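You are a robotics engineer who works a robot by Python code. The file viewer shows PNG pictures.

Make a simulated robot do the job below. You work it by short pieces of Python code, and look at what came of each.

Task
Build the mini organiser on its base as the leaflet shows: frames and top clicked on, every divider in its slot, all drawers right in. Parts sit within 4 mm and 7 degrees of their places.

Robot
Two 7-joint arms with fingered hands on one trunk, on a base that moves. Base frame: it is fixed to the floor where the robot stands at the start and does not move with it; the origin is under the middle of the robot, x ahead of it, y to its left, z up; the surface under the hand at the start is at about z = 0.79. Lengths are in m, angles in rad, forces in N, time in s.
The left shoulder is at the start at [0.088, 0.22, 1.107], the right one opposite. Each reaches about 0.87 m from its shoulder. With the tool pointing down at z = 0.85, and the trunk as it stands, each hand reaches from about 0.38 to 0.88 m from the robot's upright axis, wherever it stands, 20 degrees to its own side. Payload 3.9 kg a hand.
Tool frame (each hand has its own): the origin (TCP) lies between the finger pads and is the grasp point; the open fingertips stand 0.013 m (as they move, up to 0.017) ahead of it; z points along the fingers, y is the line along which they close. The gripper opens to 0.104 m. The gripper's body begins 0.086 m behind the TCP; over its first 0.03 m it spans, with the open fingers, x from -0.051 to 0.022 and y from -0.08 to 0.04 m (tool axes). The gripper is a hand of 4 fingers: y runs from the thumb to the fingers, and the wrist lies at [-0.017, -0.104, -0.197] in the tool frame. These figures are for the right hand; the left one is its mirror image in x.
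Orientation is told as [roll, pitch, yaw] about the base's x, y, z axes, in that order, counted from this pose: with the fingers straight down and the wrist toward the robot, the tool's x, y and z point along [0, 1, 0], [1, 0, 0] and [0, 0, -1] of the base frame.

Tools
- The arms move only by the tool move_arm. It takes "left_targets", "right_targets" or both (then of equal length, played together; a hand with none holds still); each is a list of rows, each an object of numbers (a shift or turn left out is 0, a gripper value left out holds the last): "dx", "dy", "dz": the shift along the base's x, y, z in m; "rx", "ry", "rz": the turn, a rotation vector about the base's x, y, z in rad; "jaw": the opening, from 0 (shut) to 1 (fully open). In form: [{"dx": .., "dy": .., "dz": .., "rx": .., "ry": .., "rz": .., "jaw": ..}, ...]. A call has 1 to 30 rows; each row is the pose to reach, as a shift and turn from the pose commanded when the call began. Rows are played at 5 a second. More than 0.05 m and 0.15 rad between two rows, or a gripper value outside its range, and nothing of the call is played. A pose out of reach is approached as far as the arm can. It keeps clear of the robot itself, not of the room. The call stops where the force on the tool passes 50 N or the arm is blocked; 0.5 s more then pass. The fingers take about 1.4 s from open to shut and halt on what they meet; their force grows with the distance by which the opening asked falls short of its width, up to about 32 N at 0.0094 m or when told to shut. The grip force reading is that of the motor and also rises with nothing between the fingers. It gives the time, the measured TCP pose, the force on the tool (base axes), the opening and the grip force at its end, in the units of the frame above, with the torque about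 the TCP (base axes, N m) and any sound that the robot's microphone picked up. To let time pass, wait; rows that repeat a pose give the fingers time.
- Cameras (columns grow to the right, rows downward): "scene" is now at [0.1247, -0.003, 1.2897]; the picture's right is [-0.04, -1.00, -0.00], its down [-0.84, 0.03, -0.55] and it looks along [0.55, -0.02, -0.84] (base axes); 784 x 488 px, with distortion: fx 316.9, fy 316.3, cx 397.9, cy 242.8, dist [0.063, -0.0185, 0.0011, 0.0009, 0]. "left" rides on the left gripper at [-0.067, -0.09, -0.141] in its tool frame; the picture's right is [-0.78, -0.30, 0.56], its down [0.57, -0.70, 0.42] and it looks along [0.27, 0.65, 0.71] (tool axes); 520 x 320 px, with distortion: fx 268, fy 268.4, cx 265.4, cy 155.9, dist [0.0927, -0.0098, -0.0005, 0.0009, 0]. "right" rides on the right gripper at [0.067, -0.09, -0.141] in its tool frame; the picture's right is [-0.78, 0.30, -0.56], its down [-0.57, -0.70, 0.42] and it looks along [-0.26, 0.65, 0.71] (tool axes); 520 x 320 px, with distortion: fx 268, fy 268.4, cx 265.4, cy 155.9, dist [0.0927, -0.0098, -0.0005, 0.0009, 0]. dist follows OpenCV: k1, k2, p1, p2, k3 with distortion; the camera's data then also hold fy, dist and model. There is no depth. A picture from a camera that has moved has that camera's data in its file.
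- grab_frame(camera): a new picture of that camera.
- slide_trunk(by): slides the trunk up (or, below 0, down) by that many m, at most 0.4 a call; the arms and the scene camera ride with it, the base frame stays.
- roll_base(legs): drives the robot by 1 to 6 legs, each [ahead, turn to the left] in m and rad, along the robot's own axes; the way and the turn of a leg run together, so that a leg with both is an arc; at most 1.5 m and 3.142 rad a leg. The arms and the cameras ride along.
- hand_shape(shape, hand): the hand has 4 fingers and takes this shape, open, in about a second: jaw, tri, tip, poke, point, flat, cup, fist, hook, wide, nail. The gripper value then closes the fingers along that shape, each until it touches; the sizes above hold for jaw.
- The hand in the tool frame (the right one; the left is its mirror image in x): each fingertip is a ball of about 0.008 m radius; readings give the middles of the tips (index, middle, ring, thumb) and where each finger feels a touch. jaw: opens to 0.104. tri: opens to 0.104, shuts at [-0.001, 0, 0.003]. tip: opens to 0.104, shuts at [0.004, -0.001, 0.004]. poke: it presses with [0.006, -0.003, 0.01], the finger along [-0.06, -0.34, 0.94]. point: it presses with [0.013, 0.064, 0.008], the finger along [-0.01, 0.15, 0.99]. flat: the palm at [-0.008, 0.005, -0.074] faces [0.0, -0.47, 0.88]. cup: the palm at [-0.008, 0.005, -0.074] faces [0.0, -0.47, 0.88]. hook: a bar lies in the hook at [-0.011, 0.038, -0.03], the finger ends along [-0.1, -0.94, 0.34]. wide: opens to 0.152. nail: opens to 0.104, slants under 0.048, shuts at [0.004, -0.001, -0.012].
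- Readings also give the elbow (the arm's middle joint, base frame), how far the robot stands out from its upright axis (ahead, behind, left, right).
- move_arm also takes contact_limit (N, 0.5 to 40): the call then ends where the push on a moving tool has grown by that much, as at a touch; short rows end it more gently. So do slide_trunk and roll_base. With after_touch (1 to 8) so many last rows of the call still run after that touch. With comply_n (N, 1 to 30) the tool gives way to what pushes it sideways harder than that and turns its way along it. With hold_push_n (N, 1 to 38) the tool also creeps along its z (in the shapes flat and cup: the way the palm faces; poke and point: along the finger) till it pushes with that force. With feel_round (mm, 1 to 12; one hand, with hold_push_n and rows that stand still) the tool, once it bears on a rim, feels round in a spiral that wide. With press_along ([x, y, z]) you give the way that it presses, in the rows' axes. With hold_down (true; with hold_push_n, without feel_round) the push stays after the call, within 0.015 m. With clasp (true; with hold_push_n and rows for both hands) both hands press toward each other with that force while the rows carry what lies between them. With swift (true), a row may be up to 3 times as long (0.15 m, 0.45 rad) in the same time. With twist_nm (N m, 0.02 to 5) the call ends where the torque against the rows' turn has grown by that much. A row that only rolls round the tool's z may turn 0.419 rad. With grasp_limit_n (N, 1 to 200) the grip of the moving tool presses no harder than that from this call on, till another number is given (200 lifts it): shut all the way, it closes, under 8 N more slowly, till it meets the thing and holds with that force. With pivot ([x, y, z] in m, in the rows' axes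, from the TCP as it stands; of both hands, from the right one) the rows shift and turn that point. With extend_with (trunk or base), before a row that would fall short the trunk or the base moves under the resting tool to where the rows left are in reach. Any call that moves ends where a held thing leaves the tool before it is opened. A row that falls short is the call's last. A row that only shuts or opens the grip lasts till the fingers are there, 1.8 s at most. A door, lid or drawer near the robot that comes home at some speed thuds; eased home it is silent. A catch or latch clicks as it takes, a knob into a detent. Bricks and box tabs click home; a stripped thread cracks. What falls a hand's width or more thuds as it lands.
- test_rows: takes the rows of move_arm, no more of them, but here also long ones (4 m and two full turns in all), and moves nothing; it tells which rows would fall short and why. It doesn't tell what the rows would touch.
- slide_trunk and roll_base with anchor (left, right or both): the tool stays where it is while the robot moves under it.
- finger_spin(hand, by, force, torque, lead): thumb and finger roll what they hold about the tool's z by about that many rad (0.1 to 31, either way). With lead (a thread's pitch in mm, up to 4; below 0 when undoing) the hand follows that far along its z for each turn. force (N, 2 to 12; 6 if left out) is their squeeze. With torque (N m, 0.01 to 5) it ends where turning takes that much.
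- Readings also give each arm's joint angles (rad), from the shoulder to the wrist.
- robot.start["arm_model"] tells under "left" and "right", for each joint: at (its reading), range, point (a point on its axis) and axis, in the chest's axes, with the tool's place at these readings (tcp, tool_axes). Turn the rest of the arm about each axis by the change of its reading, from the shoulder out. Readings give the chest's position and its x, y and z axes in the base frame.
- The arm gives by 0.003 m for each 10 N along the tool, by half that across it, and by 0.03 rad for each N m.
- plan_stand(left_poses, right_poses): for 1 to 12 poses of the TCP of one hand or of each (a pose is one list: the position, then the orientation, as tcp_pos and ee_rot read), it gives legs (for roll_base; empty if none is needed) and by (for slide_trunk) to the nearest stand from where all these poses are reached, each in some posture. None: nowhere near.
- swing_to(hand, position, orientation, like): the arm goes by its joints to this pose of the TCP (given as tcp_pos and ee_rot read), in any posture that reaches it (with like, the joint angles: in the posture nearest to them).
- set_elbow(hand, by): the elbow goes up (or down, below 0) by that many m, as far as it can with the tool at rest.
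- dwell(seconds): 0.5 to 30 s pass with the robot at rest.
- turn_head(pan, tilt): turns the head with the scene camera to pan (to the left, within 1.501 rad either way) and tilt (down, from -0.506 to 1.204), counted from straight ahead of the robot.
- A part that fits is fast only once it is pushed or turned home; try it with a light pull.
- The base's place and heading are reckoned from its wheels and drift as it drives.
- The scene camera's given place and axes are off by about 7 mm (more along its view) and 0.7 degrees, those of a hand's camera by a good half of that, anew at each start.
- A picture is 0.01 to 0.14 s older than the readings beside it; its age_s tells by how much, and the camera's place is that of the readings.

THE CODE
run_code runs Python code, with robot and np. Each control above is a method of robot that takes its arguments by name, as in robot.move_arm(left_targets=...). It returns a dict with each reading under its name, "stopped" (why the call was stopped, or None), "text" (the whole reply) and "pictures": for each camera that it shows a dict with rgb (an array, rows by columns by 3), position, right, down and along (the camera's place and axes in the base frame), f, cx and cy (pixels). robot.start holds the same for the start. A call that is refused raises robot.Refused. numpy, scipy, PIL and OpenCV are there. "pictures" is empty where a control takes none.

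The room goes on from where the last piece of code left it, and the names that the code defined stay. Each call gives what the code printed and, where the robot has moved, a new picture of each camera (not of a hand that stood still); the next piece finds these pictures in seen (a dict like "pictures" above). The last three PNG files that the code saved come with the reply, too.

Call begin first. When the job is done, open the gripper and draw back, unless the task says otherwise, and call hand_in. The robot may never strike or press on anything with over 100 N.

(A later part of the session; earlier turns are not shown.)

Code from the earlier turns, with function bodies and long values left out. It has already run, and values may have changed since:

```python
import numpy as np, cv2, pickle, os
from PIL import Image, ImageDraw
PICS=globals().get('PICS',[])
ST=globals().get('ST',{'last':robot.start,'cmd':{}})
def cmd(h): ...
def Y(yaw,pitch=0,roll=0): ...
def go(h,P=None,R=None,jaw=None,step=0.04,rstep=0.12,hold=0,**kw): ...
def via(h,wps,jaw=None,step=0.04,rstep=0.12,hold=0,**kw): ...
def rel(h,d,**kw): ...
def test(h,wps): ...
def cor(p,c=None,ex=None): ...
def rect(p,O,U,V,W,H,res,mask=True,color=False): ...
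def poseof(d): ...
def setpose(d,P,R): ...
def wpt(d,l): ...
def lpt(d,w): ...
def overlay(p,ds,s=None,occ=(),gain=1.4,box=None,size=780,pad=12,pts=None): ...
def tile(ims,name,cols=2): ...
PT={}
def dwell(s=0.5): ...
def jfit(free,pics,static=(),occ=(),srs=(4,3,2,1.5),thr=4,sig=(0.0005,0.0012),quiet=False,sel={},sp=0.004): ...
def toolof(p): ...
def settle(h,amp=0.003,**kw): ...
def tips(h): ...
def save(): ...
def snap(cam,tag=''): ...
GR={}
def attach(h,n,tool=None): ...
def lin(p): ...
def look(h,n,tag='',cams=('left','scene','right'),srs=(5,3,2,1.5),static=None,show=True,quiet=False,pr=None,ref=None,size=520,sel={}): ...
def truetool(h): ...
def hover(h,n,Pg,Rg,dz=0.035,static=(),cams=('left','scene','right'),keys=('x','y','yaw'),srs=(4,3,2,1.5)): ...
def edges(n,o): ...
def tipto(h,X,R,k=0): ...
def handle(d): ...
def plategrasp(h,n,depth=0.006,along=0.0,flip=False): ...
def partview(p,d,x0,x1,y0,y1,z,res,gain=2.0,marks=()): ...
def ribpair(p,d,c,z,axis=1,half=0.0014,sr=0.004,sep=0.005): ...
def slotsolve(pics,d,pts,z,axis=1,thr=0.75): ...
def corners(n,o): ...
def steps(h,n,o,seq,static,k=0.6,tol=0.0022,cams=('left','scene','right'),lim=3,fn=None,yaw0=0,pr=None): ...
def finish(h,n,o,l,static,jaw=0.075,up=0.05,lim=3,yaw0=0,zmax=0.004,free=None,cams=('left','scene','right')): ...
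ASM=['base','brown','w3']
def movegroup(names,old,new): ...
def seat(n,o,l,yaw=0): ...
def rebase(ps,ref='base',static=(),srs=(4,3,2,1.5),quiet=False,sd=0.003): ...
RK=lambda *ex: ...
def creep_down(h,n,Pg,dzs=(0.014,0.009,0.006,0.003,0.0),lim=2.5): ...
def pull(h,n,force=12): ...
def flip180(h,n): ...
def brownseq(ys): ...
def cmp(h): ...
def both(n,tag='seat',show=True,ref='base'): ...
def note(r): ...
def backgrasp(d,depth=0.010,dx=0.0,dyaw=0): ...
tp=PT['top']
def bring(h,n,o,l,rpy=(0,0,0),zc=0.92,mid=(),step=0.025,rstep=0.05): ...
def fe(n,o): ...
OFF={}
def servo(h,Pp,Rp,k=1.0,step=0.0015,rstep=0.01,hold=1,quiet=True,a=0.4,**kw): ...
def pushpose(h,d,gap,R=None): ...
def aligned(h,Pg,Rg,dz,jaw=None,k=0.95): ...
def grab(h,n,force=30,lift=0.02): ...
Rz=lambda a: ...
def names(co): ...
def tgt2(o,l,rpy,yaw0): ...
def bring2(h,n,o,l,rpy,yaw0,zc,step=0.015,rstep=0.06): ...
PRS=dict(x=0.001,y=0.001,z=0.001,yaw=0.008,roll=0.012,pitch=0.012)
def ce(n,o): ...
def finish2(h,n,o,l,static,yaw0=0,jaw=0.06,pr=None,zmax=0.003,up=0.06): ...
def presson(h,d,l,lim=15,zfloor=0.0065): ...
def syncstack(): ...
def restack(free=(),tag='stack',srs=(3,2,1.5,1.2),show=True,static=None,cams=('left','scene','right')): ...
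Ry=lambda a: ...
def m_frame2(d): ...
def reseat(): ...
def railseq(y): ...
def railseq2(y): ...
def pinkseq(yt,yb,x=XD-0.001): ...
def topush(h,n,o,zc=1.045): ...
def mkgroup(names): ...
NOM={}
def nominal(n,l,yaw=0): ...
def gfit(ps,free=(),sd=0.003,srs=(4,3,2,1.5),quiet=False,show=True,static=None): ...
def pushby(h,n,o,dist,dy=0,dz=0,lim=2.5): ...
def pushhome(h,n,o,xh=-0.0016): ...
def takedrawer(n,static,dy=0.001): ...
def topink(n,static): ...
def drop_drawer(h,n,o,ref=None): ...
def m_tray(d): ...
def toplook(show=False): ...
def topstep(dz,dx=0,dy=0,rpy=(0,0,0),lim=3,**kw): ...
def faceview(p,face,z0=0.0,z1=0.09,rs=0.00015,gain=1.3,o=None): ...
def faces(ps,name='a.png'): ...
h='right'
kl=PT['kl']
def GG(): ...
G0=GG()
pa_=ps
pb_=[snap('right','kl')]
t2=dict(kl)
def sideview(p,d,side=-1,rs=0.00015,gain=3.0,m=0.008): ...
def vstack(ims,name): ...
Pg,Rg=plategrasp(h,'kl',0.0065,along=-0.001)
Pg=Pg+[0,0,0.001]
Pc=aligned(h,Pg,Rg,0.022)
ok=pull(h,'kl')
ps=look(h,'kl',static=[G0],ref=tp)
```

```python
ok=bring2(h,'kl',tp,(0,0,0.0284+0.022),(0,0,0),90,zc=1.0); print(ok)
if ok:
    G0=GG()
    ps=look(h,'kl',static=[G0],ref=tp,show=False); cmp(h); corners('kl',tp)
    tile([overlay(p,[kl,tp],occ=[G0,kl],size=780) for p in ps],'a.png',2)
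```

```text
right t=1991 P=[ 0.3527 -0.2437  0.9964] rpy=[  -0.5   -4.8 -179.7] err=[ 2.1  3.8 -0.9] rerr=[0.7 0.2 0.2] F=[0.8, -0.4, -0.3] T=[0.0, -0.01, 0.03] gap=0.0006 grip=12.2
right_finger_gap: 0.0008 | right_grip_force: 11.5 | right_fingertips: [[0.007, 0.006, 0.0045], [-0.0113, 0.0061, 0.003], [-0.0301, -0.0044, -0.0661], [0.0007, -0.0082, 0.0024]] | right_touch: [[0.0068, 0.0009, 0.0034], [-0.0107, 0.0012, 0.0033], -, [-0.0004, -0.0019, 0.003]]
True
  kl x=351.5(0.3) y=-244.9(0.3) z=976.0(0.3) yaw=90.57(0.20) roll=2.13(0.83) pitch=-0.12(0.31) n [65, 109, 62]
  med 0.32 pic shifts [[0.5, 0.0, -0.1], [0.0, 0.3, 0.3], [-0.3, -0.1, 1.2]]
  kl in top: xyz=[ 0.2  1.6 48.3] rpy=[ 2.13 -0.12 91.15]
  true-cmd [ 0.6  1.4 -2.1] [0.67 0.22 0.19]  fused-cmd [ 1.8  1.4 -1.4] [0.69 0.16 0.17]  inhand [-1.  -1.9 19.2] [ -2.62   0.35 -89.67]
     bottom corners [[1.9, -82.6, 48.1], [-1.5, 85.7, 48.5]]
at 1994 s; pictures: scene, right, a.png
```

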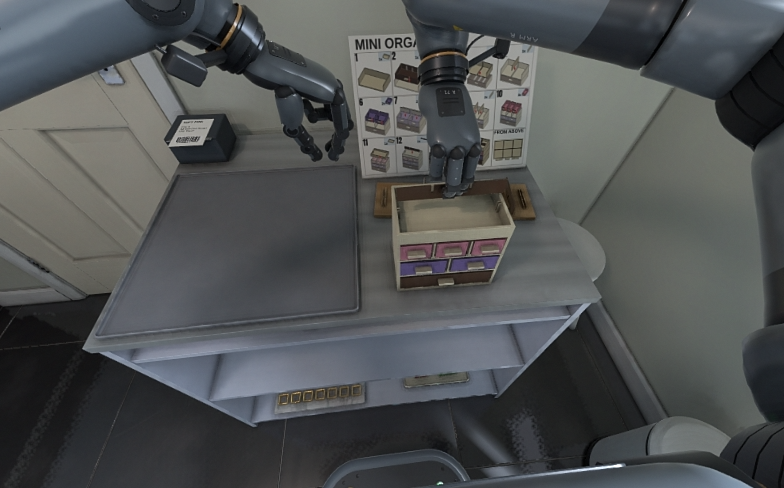

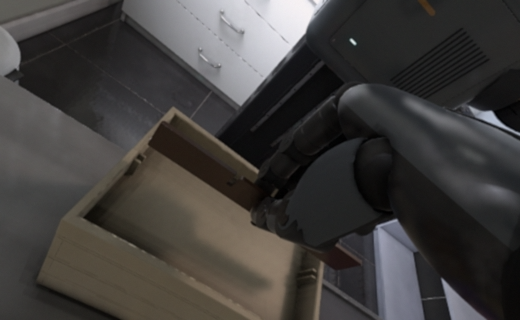

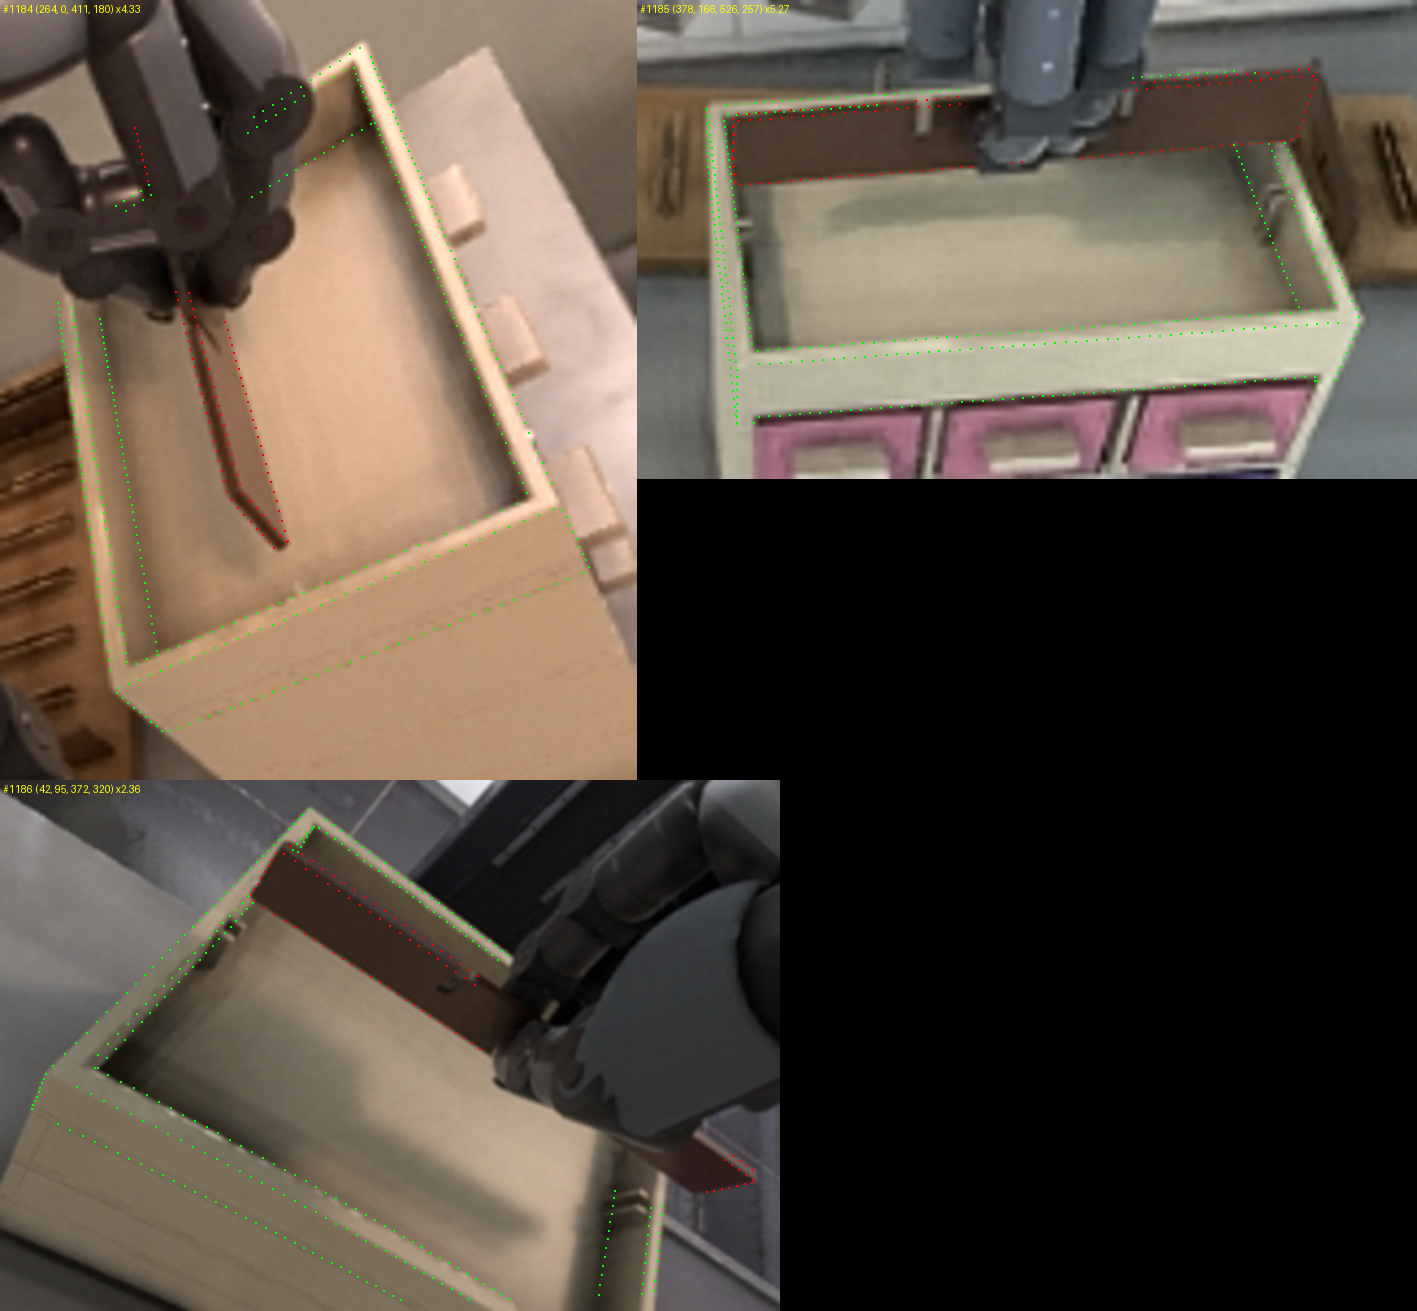

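```python
t2=dict(kl); jfit([(t2,['x','y','z','yaw','roll','pitch','H','D'])],ps,static=[G0],occ=[G0,t2],srs=(3,2,1.5))
byid={p['id']:p for p in PICS}
ids=[p['id'] for p in PICS if p['id']>=1160]; print([(i,byid[i]['cam'],byid[i]['tag']) for i in ids])
ims=[]
def hstack(ims):
    I=Image.new('RGB',(sum(i.width for i in ims),max(i.height for i in ims))); x=0
    for i in ims: I.paste(i,(x,0)); x+=i.width
    return I
rows=[]
for z in (0.0284,0.0255):
    row=[]
    for i,(y0,y1) in ((1165,(-0.095,-0.07)),(1168,(-0.095,-0.07)),(1171,(-0.095,-0.07)),(1186,(-0.095,-0.07)),(1186,(0.07,0.095)),(1184,(0.07,0.095))):
        row.append(partview(byid[i],tp,-0.015,0.015,y0,y1,z,0.0001,gain=1.6 if i!=1171 and i!=1184 else 1.0,marks=[(0,np.sign(y0)*0.083)]))
    rows.append(hstack(row))
vstack(rows,'a.png')
```

```text
kl x=351.5(0.2) y=-244.6(0.4) z=975.4(0.4) yaw=90.50(0.19) roll=1.69(0.63) pitch=0.18(0.27) H=25.3(0.4) D=169.2(0.8) n [67, 109, 61]
  med 0.31 pic shifts [[0.5, 0.1, -0.1], [0.0, 0.3, 0.3], [-0.2, -0.1, 1.0]]
[(1160, 'scene', 'top'), (1161, 'right', 'top'), (1162, 'left', 'top'), (1163, 'scene', 'top'), (1164, 'right', 'top'), (1165, 'left', 'top'), (1166, 'scene', 'top'), (1167, 'right', 'top'), (1168, 'left', 'top'), (1169, 'scene', 'top'), (1170, 'right', 'top'), (1171, 'left', 'kl'), (1172, 'scene', 'kl'), (1173, 'right', 'kl'), (1174, 'right', 'kl'), (1175, 'left', 'hover kl'), (1176, 'scene', 'hover kl'), (1177, 'right', 'hover kl'), (1178, 'left', 'kl grasp'), (1179, 'scene', 'kl grasp'), (1180, 'right', 'kl grasp'), (1181, 'left', ''), (1182, 'scene', ''), (1183, 'right', ''), (1184, 'left', ''), (1185, 'scene', ''), (1186, 'right', '')]
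at 1994 s; pictures: a.png
```

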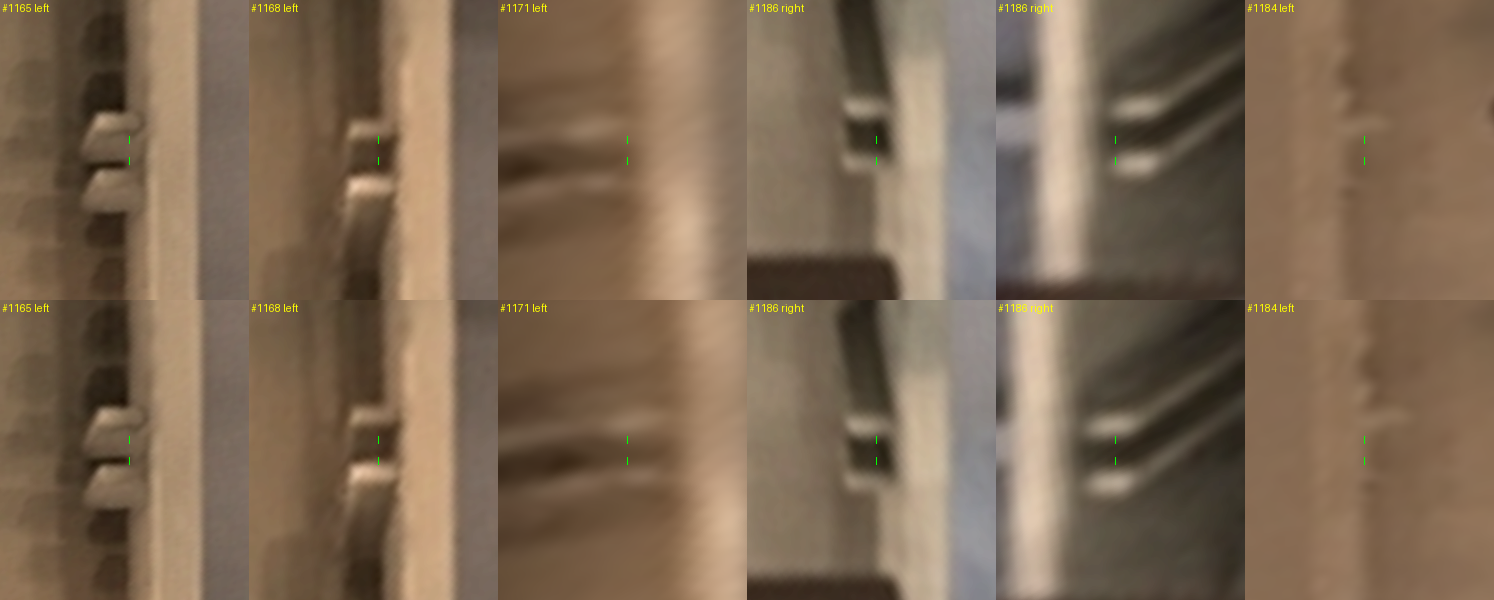

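```python
kl.update({k:t2[k] for k in ('x','y','z','yaw','roll','pitch')}); kl['H']=0.0251; kl['D']=0.1689; attach(h,'kl',toolof(ps[2])); OFF.pop(h,None)
st=[G0]
sq=[((0,0.0012,z),(0,-2.5,0)) for z in (0.044,0.039,0.0355,0.033)]
ok=steps(h,'kl',tp,sq,st,yaw0=90,pr=PRS); print(ok); cmp(h)
```

```text
kl in top: xyz=[-0.4  1.5 43.3] rpy=[ 0.12 -2.76 90.2 ]
     bottom corners [[-0.2, -82.8, 39.2], [-0.7, 85.9, 47.3]]
     slip in hand z [-0.6 -0.5] F [-0.4, 0.9, -1.0] T [0.02, -0.01, -0.01]
  kl in top: xyz=[ 0.   2.  38.9] rpy=[-0.21 -2.62 89.72]
     bottom corners [[-0.4, -82.3, 35.0], [0.4, 86.4, 42.8]]
     slip in hand z [-0.1  0.1] F [-0.4, 0.2, 0.0] T [-0.04, 0.01, -0.01]
  kl in top: xyz=[ 2.1  0.9 36.2] rpy=[-0.14 -2.65 89.57]
     bottom corners [[1.4, -83.5, 32.3], [2.7, 85.2, 40.1]]
     slip in hand z [0.5 0.3] F [1.0, -0.3, -0.5] T [0.02, -0.03, 0.0]
  kl in top: xyz=[-1.1  1.4 33.1] rpy=[-0.25 -2.76 90.5 ]
     bottom corners [[-0.3, -83.0, 29.1], [-1.8, 85.7, 37.2]]
     slip in hand z [0.6 0.3] F [0.6, -0.6, 0.0] T [0.01, 0.0, -0.01]
True
  true-cmd [ 0.3  1.5 -0.6] [ 0.94 -0.09  0.24]  fused-cmd [ 1.2  1.6 -0. ] [ 0.94 -0.14  0.25]  inhand [-1.  -1.7 20.1] [ -3.05   0.59 -89.93]
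at 1999 s; pictures: scene, right, a.png
```

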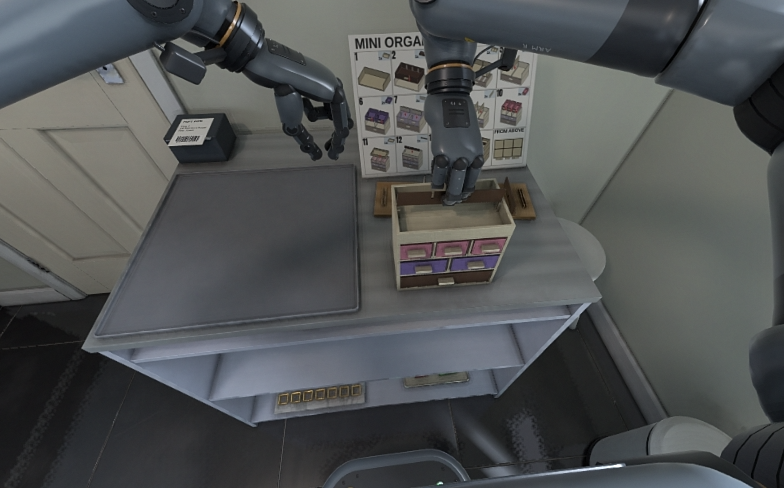

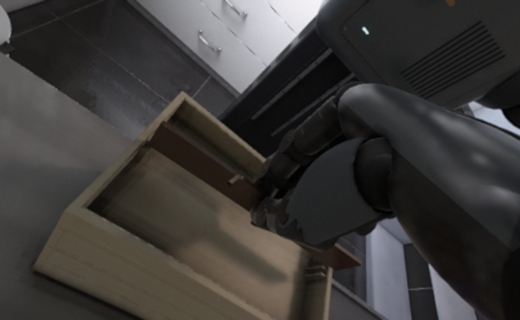

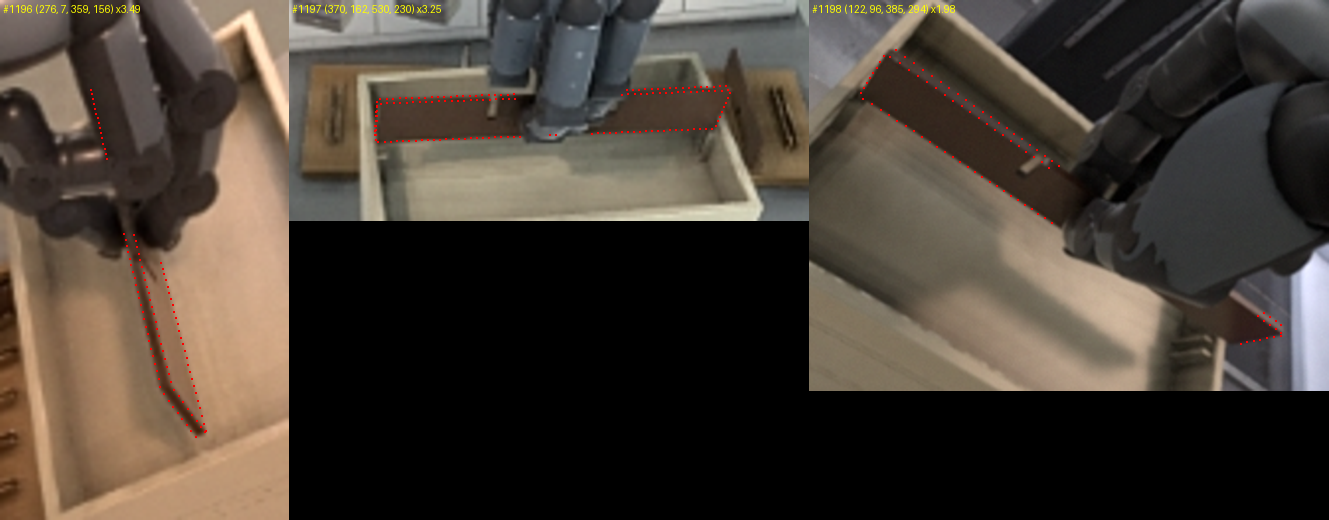

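```python
def plstep(n,l,rpy,yaw0=0,lim=2.5,o=None,pr=None):
    o=o or tp; g0=GR[h]
    r=servo(h,*tgt2(o,l,rpy,yaw0),contact_limit=lim,hold=2)
    ps=look(h,n,static=st,ref=o,show=False,quiet=True,srs=(3,2,1.5),pr=pr or PRS); c=corners(n,o)
    e=np.array([[-PT[n]['D']/2,0,0],[PT[n]['D']/2,0,0]]); slip=((e@GR[h][2].T+GR[h][1])-(e@g0[2].T+g0[1]))*1000
    print('     slip y',slip[:,1].round(1),'z',slip[:,2].round(1),'F',ST['last'][h+'_ft_force'])
    return ps,c,slip,r
def plshow(n,ps): tile([overlay(p,[PT[n]],occ=PT.values(),size=520,pad=15) for p in ps],'a.png',3)
for it in range(4):
    ps,c,sl,r=plstep('kl',(0,0.0008,0.0312),(0,-2.5,0),90)
    if abs(c[0,0])<0.45: break
if abs(c[0,0])<0.6:
    r=rel(h,(0,0,-0.003),step=0.001,contact_limit=2.5,hold=2,quiet=True); OFF[h]=(OFF[h][0],cmd(h)[0].copy(),OFF[h][2])
    g0=GR[h]; ps=look(h,'kl',static=st,ref=tp,show=False,quiet=True,srs=(3,2,1.5),pr=PRS); corners('kl',tp); cmp(h)
plshow('kl',ps)
```

```text
kl in top: xyz=[-0.5  0.4 31.3] rpy=[ 0.34 -2.34 90.07]
     bottom corners [[-0.4, -84.0, 27.9], [-0.6, 84.7, 34.8]]
     slip y [-0.4 -0.2] z [-0.5 -0.5] F [0.1, 0.5, -0.1]
  kl in top: xyz=[ 0.1  1.6 29.2] rpy=[ 0.32 -2.33 90.06]
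     bottom corners [[0.2, -82.8, 25.7], [0.0, 86.0, 32.6]]
  true-cmd [1.1 2.4 0.2] [0.71 0.26 0.2 ]  fused-cmd [1.5 2.7 1. ] [0.74 0.2  0.19]  inhand [-1.1 -1.7 20.3] [ -3.01   0.6  -89.88]
at 2001 s; pictures: scene, right, a.png
```

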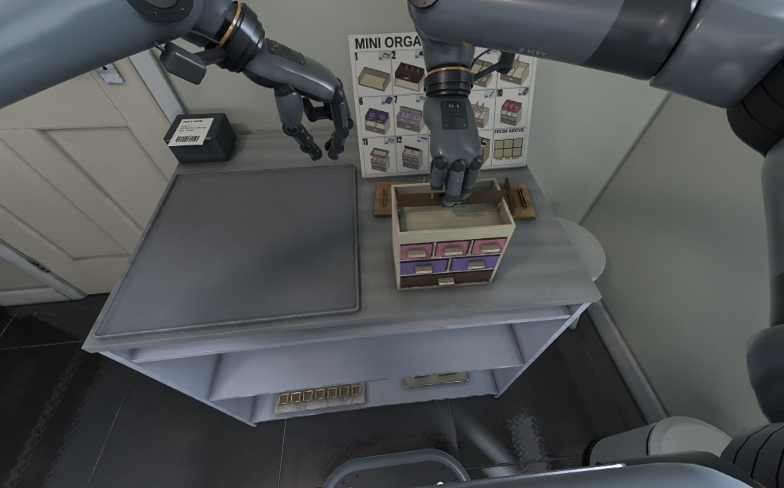

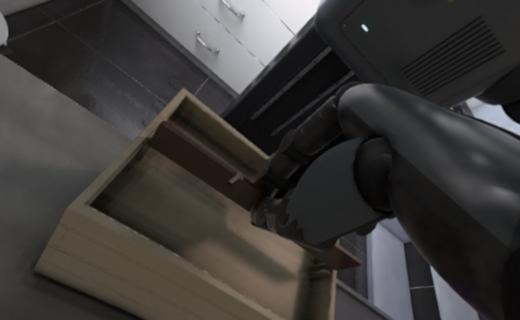

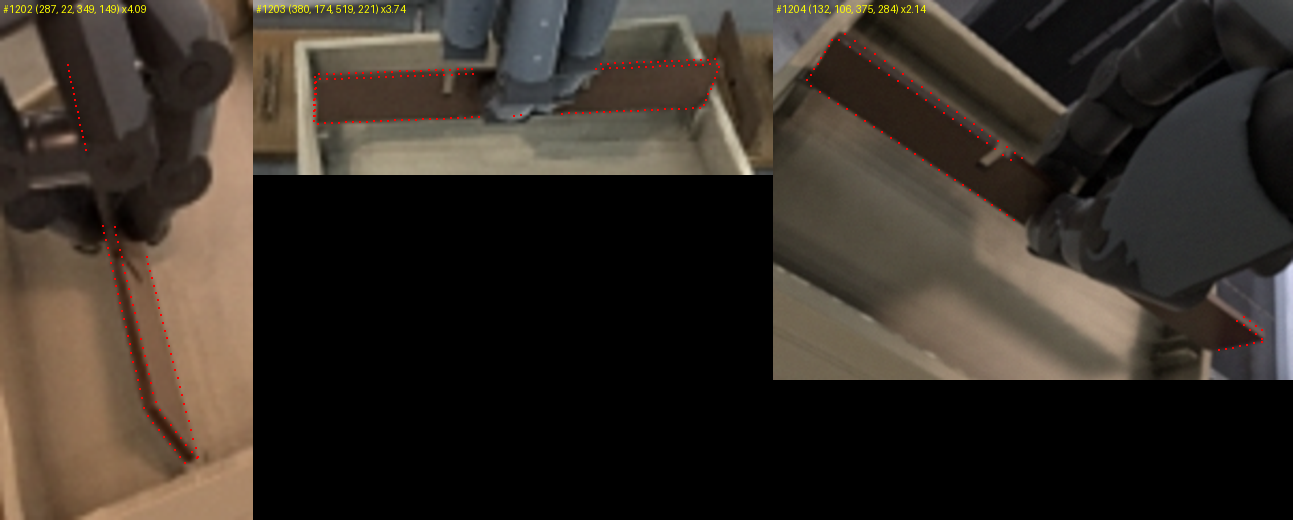

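```python
ps,c,sl,r=plstep('kl',(0,0.0003,0.0268),(0,-2.5,0),90)
plshow('kl',ps)
```

```text
kl in top: xyz=[-0.3  0.8 26.8] rpy=[-0.21 -2.23 90.13]
     bottom corners [[-0.1, -83.6, 23.6], [-0.5, 85.1, 30.1]]
     slip y [-0.4 -0.3] z [-0.6 -0.5] F [0.2, -0.2, -0.3]
at 2002 s; pictures: scene, a.png
```

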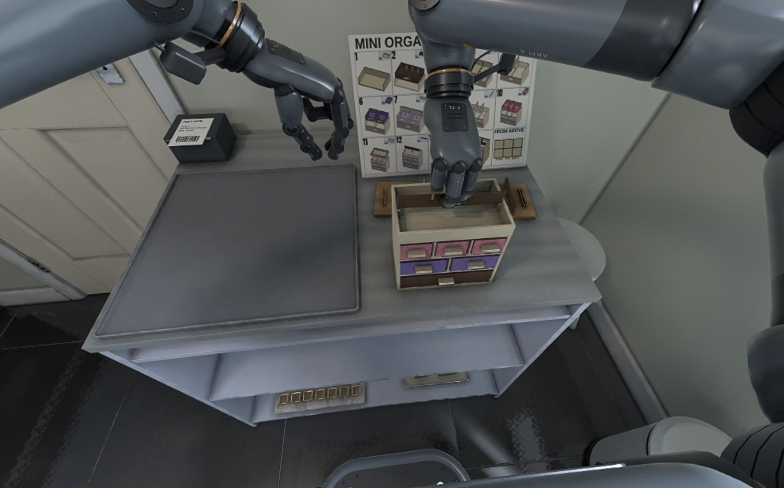

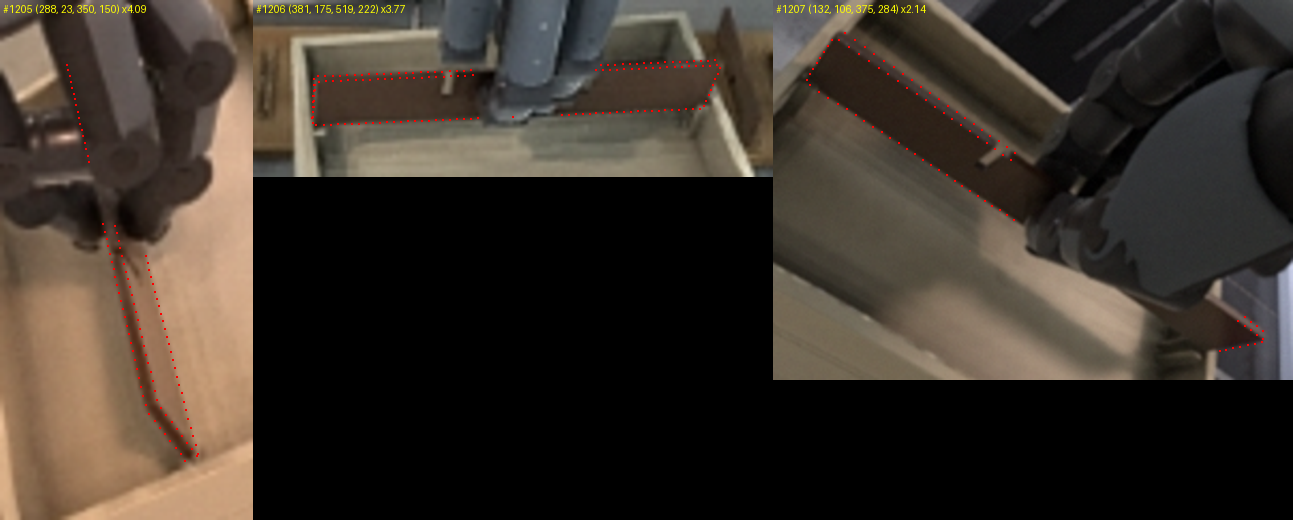

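```python
ps,c,sl,r=plstep('kl',(0,-0.0005,0.0262),(0,-2.3,0),90)
if c[1,1]<84.7:
    ps,c,sl,r=plstep('kl',(0,-0.0004,0.0238),(0,-2.2,0),90)
cmp(h); plshow('kl',ps)
```

```text
kl in top: xyz=[ 0.3 -0.1 26.7] rpy=[-0.14 -2.13 90.04]
     bottom corners [[0.4, -84.5, 23.6], [0.3, 84.3, 29.9]]
     slip y [ 0.4 -0. ] z [0.  0.3] F [0.6, 0.0, -1.3]
  kl in top: xyz=[-0.1 -0.1 24. ] rpy=[-0.14 -2.28 90.19]
     bottom corners [[0.2, -84.5, 20.7], [-0.4, 84.2, 27.4]]
     slip y [-0.3  0.3] z [ 0.3 -0.1] F [-0.4, 0.5, -0.5]
  true-cmd [ 0.6  2.7 -0. ] [ 0.61 -0.15  0.28]  fused-cmd [1.6 2.4 0.5] [ 0.55 -0.24  0.28]  inhand [-0.8 -1.9 20. ] [ -2.98   0.59 -89.77]
at 2004 s; pictures: scene, a.png
```

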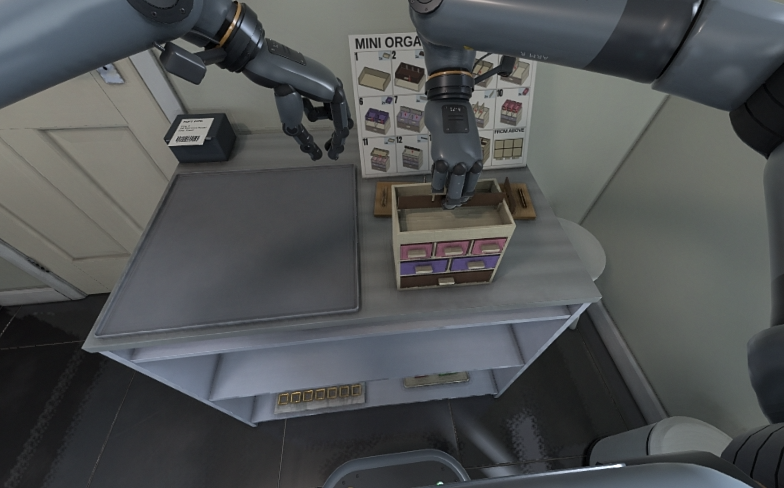

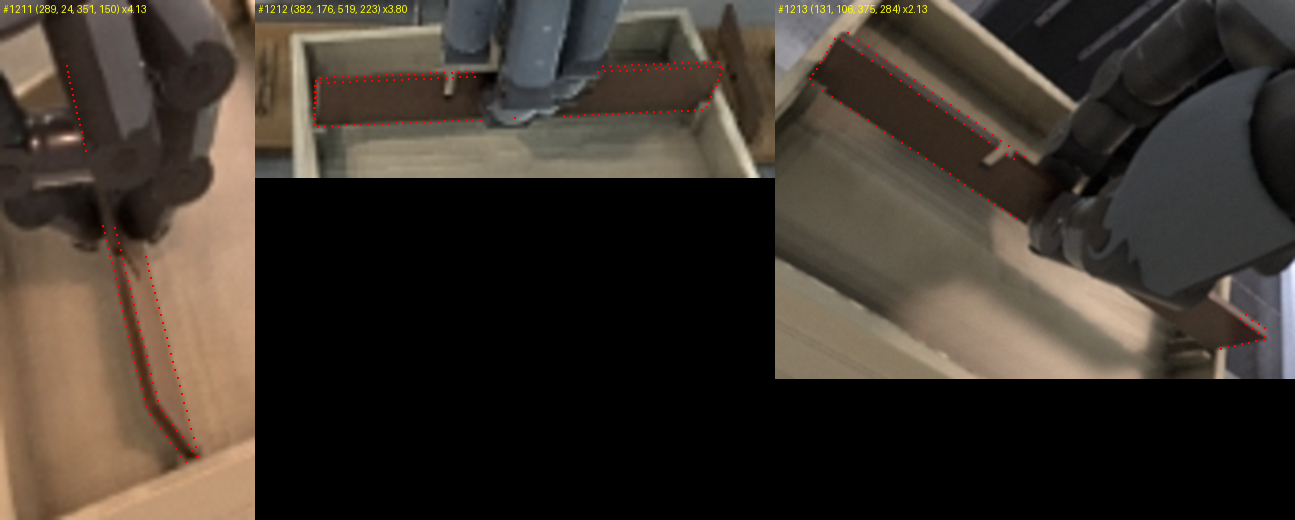

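```python
ps,c,sl,r=plstep('kl',(0,-0.0002,0.0218),(0,-1.5,0),90)
if abs(sl[:,2]).max()<1.0 and not r['stopped']:
    ps,c,sl,r=plstep('kl',(0,-0.0001,0.019),(0,-0.8,0),90)
cmp(h); plshow('kl',ps)
```

```text
kl in top: xyz=[ 0.1  0.  20.7] rpy=[ 0.36 -1.25 89.93]
     bottom corners [[-0.0, -84.4, 18.9], [0.2, 84.4, 22.5]]
     slip y [ 0.3 -0.4] z [-0.4  0.2] F [0.2, 0.7, 0.2]
  STOP stopped in row 4 (right hand): the force on the tool changed by as much as was asked; the comma
  kl in top: xyz=[ 0.6  0.1 18.3] rpy=[ 0.19 -0.63 90.02]
     bottom corners [[0.6, -84.4, 17.4], [0.5, 84.5, 19.2]]
     slip y [-0.1 -0. ] z [-0.6  0.1] F [-1.3, 2.1, 0.9]
  true-cmd [ 1.3  2.6 -1.7] [0.71 0.01 0.34]  fused-cmd [ 2.   3.1 -0.7] [ 0.73 -0.07  0.35]  inhand [-1.  -1.9 19.7] [ -2.71   1.03 -89.99]
at 2007 s; pictures: scene, right, a.png
```

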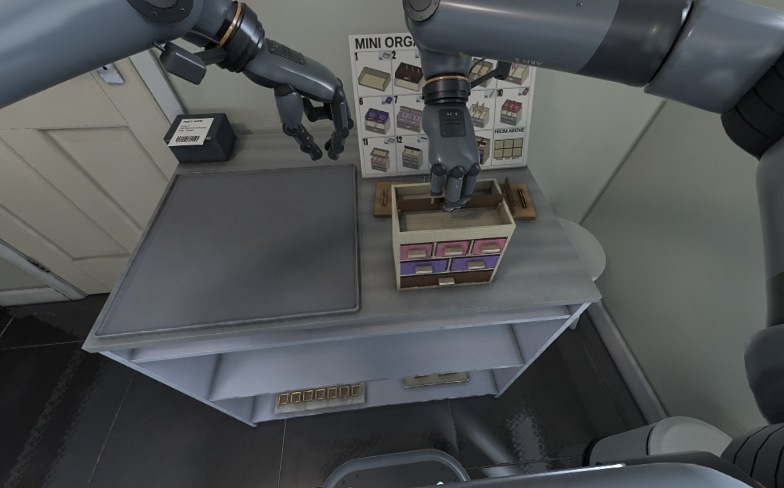

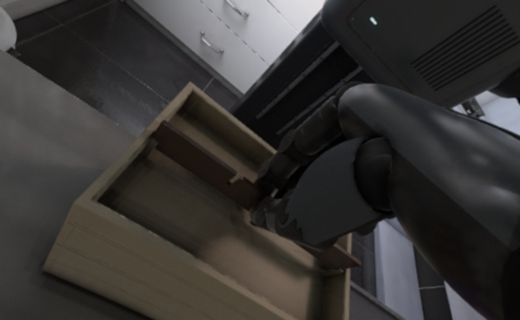

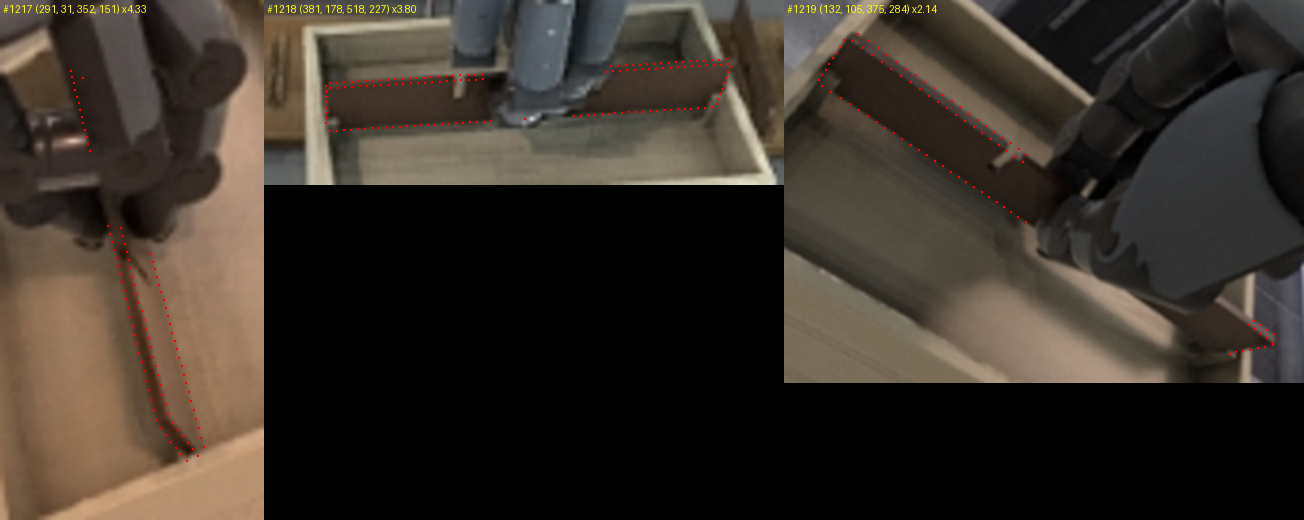

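```python
for z in (0.015,0.0115,0.009):
    ps,c,sl,r=plstep('kl',(-0.0001,0.0003,z),(0,0,0),90,lim=3)
    if abs(sl[:,2]).max()>1.5: break
cmp(h); plshow('kl',ps)
```

```text
kl in top: xyz=[-0.3 -0.3 14.6] rpy=[ 0.31  0.22 90.01]
     bottom corners [[-0.3, -84.7, 15.0], [-0.4, 84.2, 14.3]]
     slip y [ 0.  -0.1] z [-0.5  0.5] F [-0.3, 0.9, -0.6]
  kl in top: xyz=[ 0.5 -0.3 11.9] rpy=[-0.13 -0.22 90.09]
     bottom corners [[0.6, -84.7, 11.6], [0.4, 84.2, 12.2]]
     slip y [-0.1  0.2] z [ 0.8 -0.4] F [0.0, 0.3, -0.7]
  kl in top: xyz=[ 0.4 -0.3  9.1] rpy=[-0.17 -0.23 90.01]
     bottom corners [[0.4, -84.7, 8.8], [0.4, 84.1, 9.4]]
     slip y [ 0.1 -0.1] z [ 0.  -0.1] F [-0.7, 0.5, 0.0]
  true-cmd [ 1.6  1.7 -0.9] [ 0.83 -0.1   0.47]  fused-cmd [ 2.1  1.8 -0. ] [ 0.85 -0.15  0.47]  inhand [-0.6 -1.9 19.9] [ -2.67   0.92 -90.04]
at 2010 s; pictures: scene, right, a.png
```

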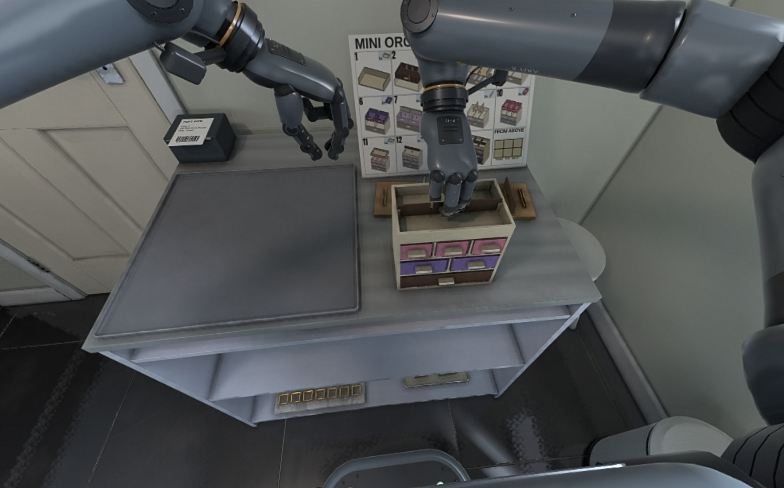

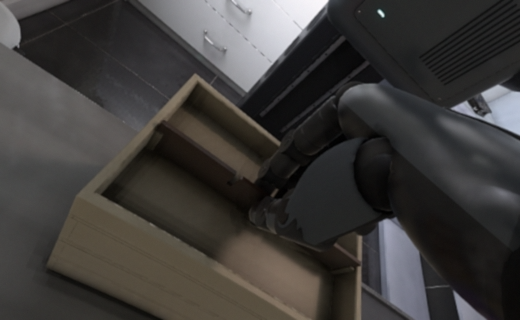

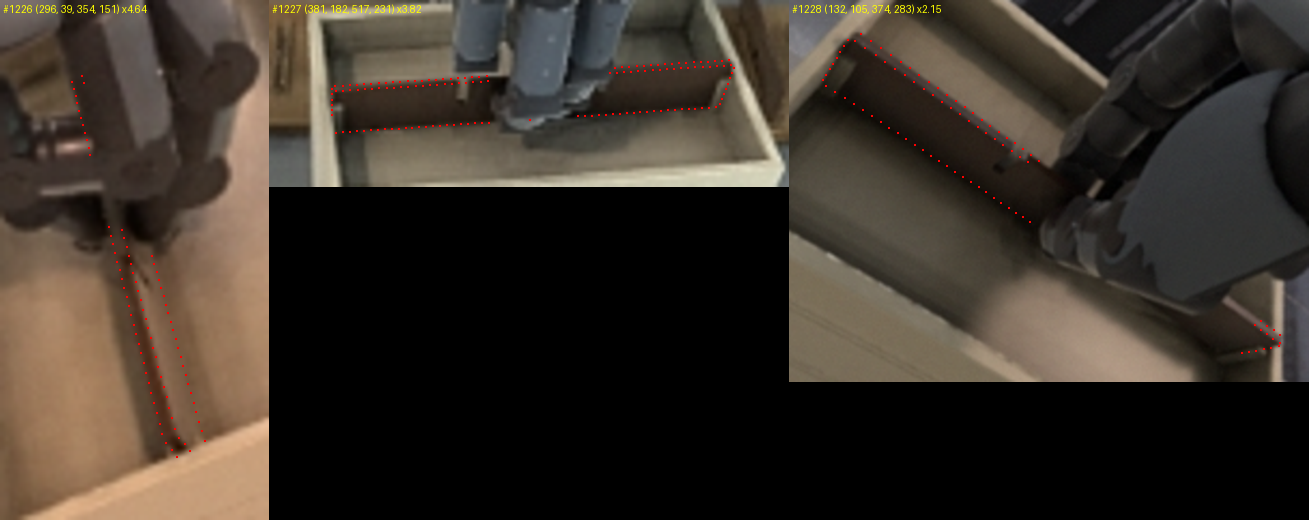

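```python
ok=finish2(h,'kl',tp,(0,0,0.0073),st,yaw0=90,jaw=0.08,pr=PRS); print(ok)
ps=[p for p in PICS[-3:]]
vstack([sideview(ps[1],kl,side=1,gain=1.6),sideview(ps[2],kl,side=-1,gain=2.2)],'b.png')
```

```text
STOP stopped in row 5 (right hand): the force on the tool changed by as much as was asked; the comma
right t=2012 P=[ 0.3518 -0.2473  0.9549] rpy=[ -1.3  -2.5 179.5] err=[ 2.8  2.2 -0.7] rerr=[ 1.  -0.2  0.5] F=[0.8, 0.1, 1.2] T=[0.01, 0.02, 0.02] gap=0.0 grip=11.9
right_finger_gap: 0.0 | right_grip_force: 11.9 | right_fingertips: [[0.007, 0.006, 0.0045], [-0.0113, 0.0061, 0.003], [-0.0301, -0.0044, -0.0661], [-0.0007, -0.0086, 0.0014]] | right_touch: [[0.0071, 0.0012, 0.003], [-0.0111, 0.0006, 0.003], -, [-0.001, -0.0013, 0.0031]]
  kl in top: xyz=[ 0.5 -0.4  7.5] rpy=[-0.26 -0.05 89.98]
     bottom corners [[0.5, -84.8, 7.4], [0.5, 84.1, 7.5]]
right_finger_gap: 0.009 | right_grip_force: 0.1 | right_fingertips: [[0.0084, 0.0118, 0.0041], [-0.0109, 0.0119, 0.0033], [-0.0306, -0.0072, -0.0552], [-0.0002, -0.0143, 0.0028]]
  kl x=351.4(0.3) y=-246.9(0.5) z=935.3(0.3) yaw=89.42(0.16) roll=0.66(0.74) pitch=-0.13(0.29) n [103, 136, 108]
  med 0.29 pic shifts [[0.4, 0.1, 0.0], [0.0, 0.2, 0.2], [-0.1, -0.2, 0.9]]
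  kl in top: xyz=[ 0.2 -0.4  7.6] rpy=[ 0.66 -0.13 89.99]
     bottom corners [[0.1, -84.9, 7.4], [0.2, 84.0, 7.8]]
True
at 2017 s; pictures: scene, right, a.png, b.png
```

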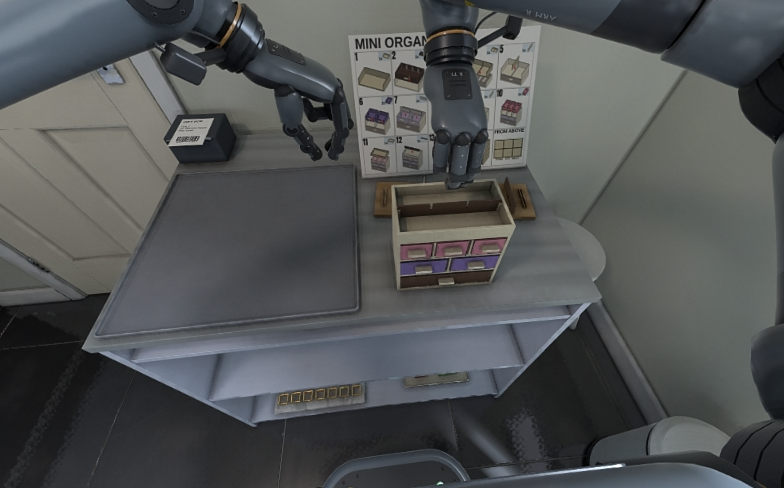

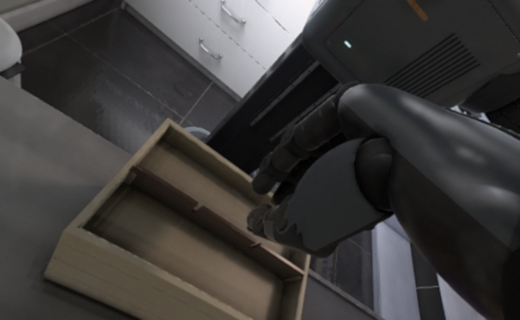

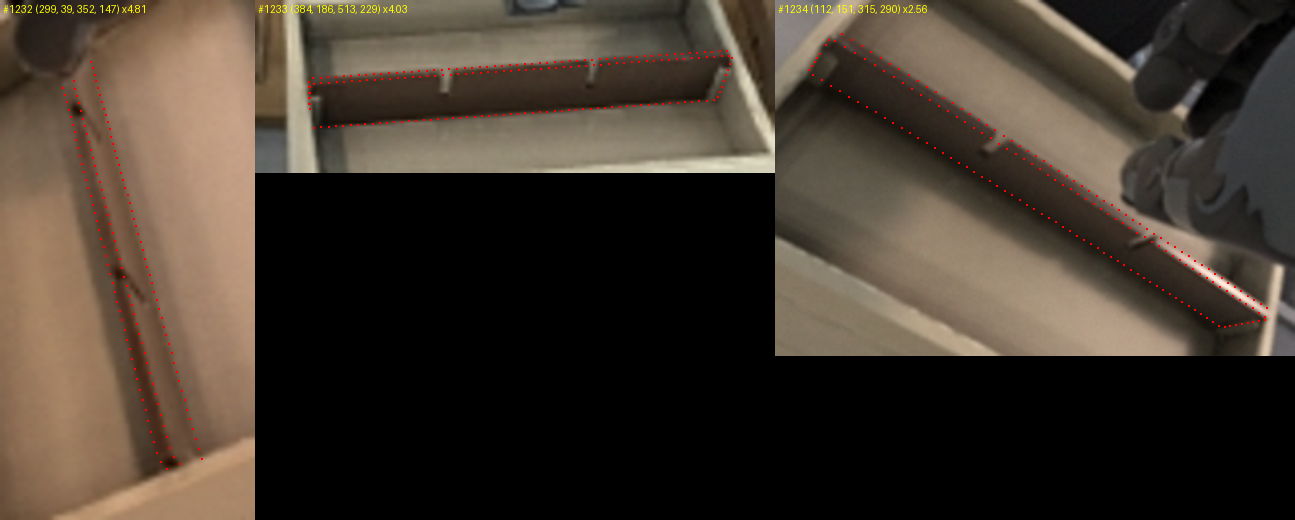

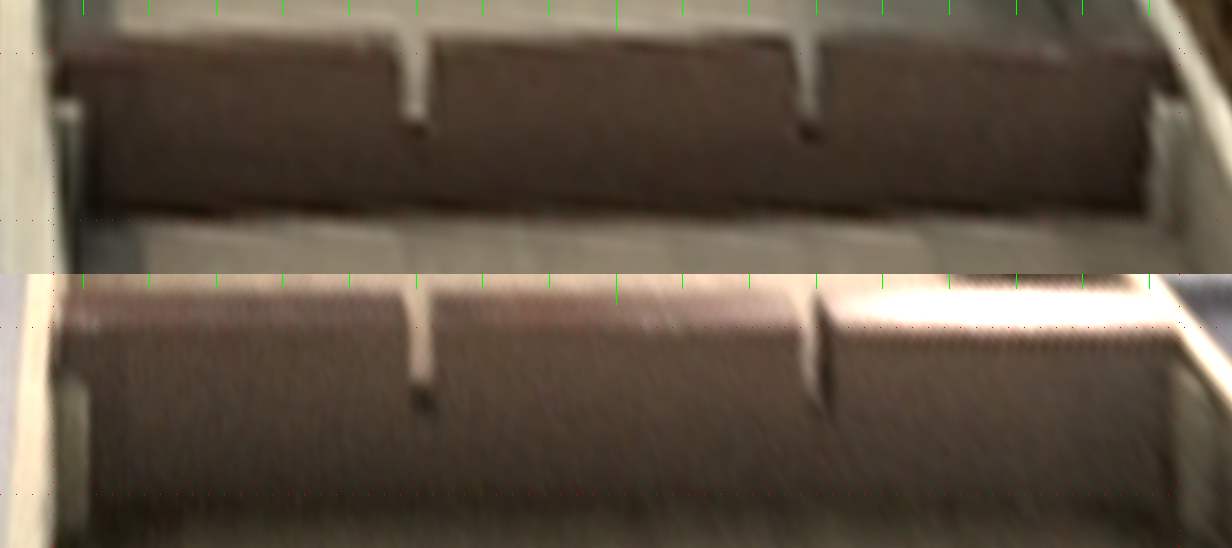

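```python
ASM.append('kl'); setpose(kl,*tgt2(tp,(0.0001,0,0.0074),(0,0,0),90)); save()
ps=[snap(c,'stack') for c in ('left','scene','right')]; gfit(ps,sd=0.001,show=False); G0=GG(); st=[G0]
k1=PT['k1']; k2=PT['k2']
for k in (k1,k2): k['H']=0.025; k['roll']=0.0
Pg,Rg=plategrasp(h,'k1',0.0065,along=0.024); print(Pg)
wp=[(np.array([0.37,-0.27,1.05]),Y(175)),(np.array([0.52,-0.28,1.04]),Rg),(Pg+[0,0,0.12],Rg)]
t=test(h,wp+[(Pg,Rg)]); print(t[:300])
if t.startswith('every'):
    via(h,wp,jaw=0.075,step=0.02,rstep=0.07,quiet=True); dwell()
    pa_=[snap(c,'k1') for c in ('left','scene','right')]
    tile([overlay(p,[k1],occ=[G0],size=520) for p in pa_],'a.png',3)
    print('cam',pa_[2]['position'])
```

```text
G x=351.9(0.4) y=-246.7(0.4) yaw=-0.50(0.07) n [727, 1472, 289]
  med 0.29 pic shifts [[0.0, 0.2, 0.0], [0.0, 0.1, 0.3], [-0.3, 0.1, 0.7]]
[ 0.5577 -0.2453  0.821 ]
every row is in reach
right fingertips at the last pose, as now bent (base frame): [[0.554, -0.23, 0.816], [0.573, -0.232, 0.817], [0.588, -0.253, 0.875], [0.559, -0.256, 0.817]]
cam [ 0.4822 -0.3241  1.0784]
at 2025 s; pictures: scene, right, a.png
```

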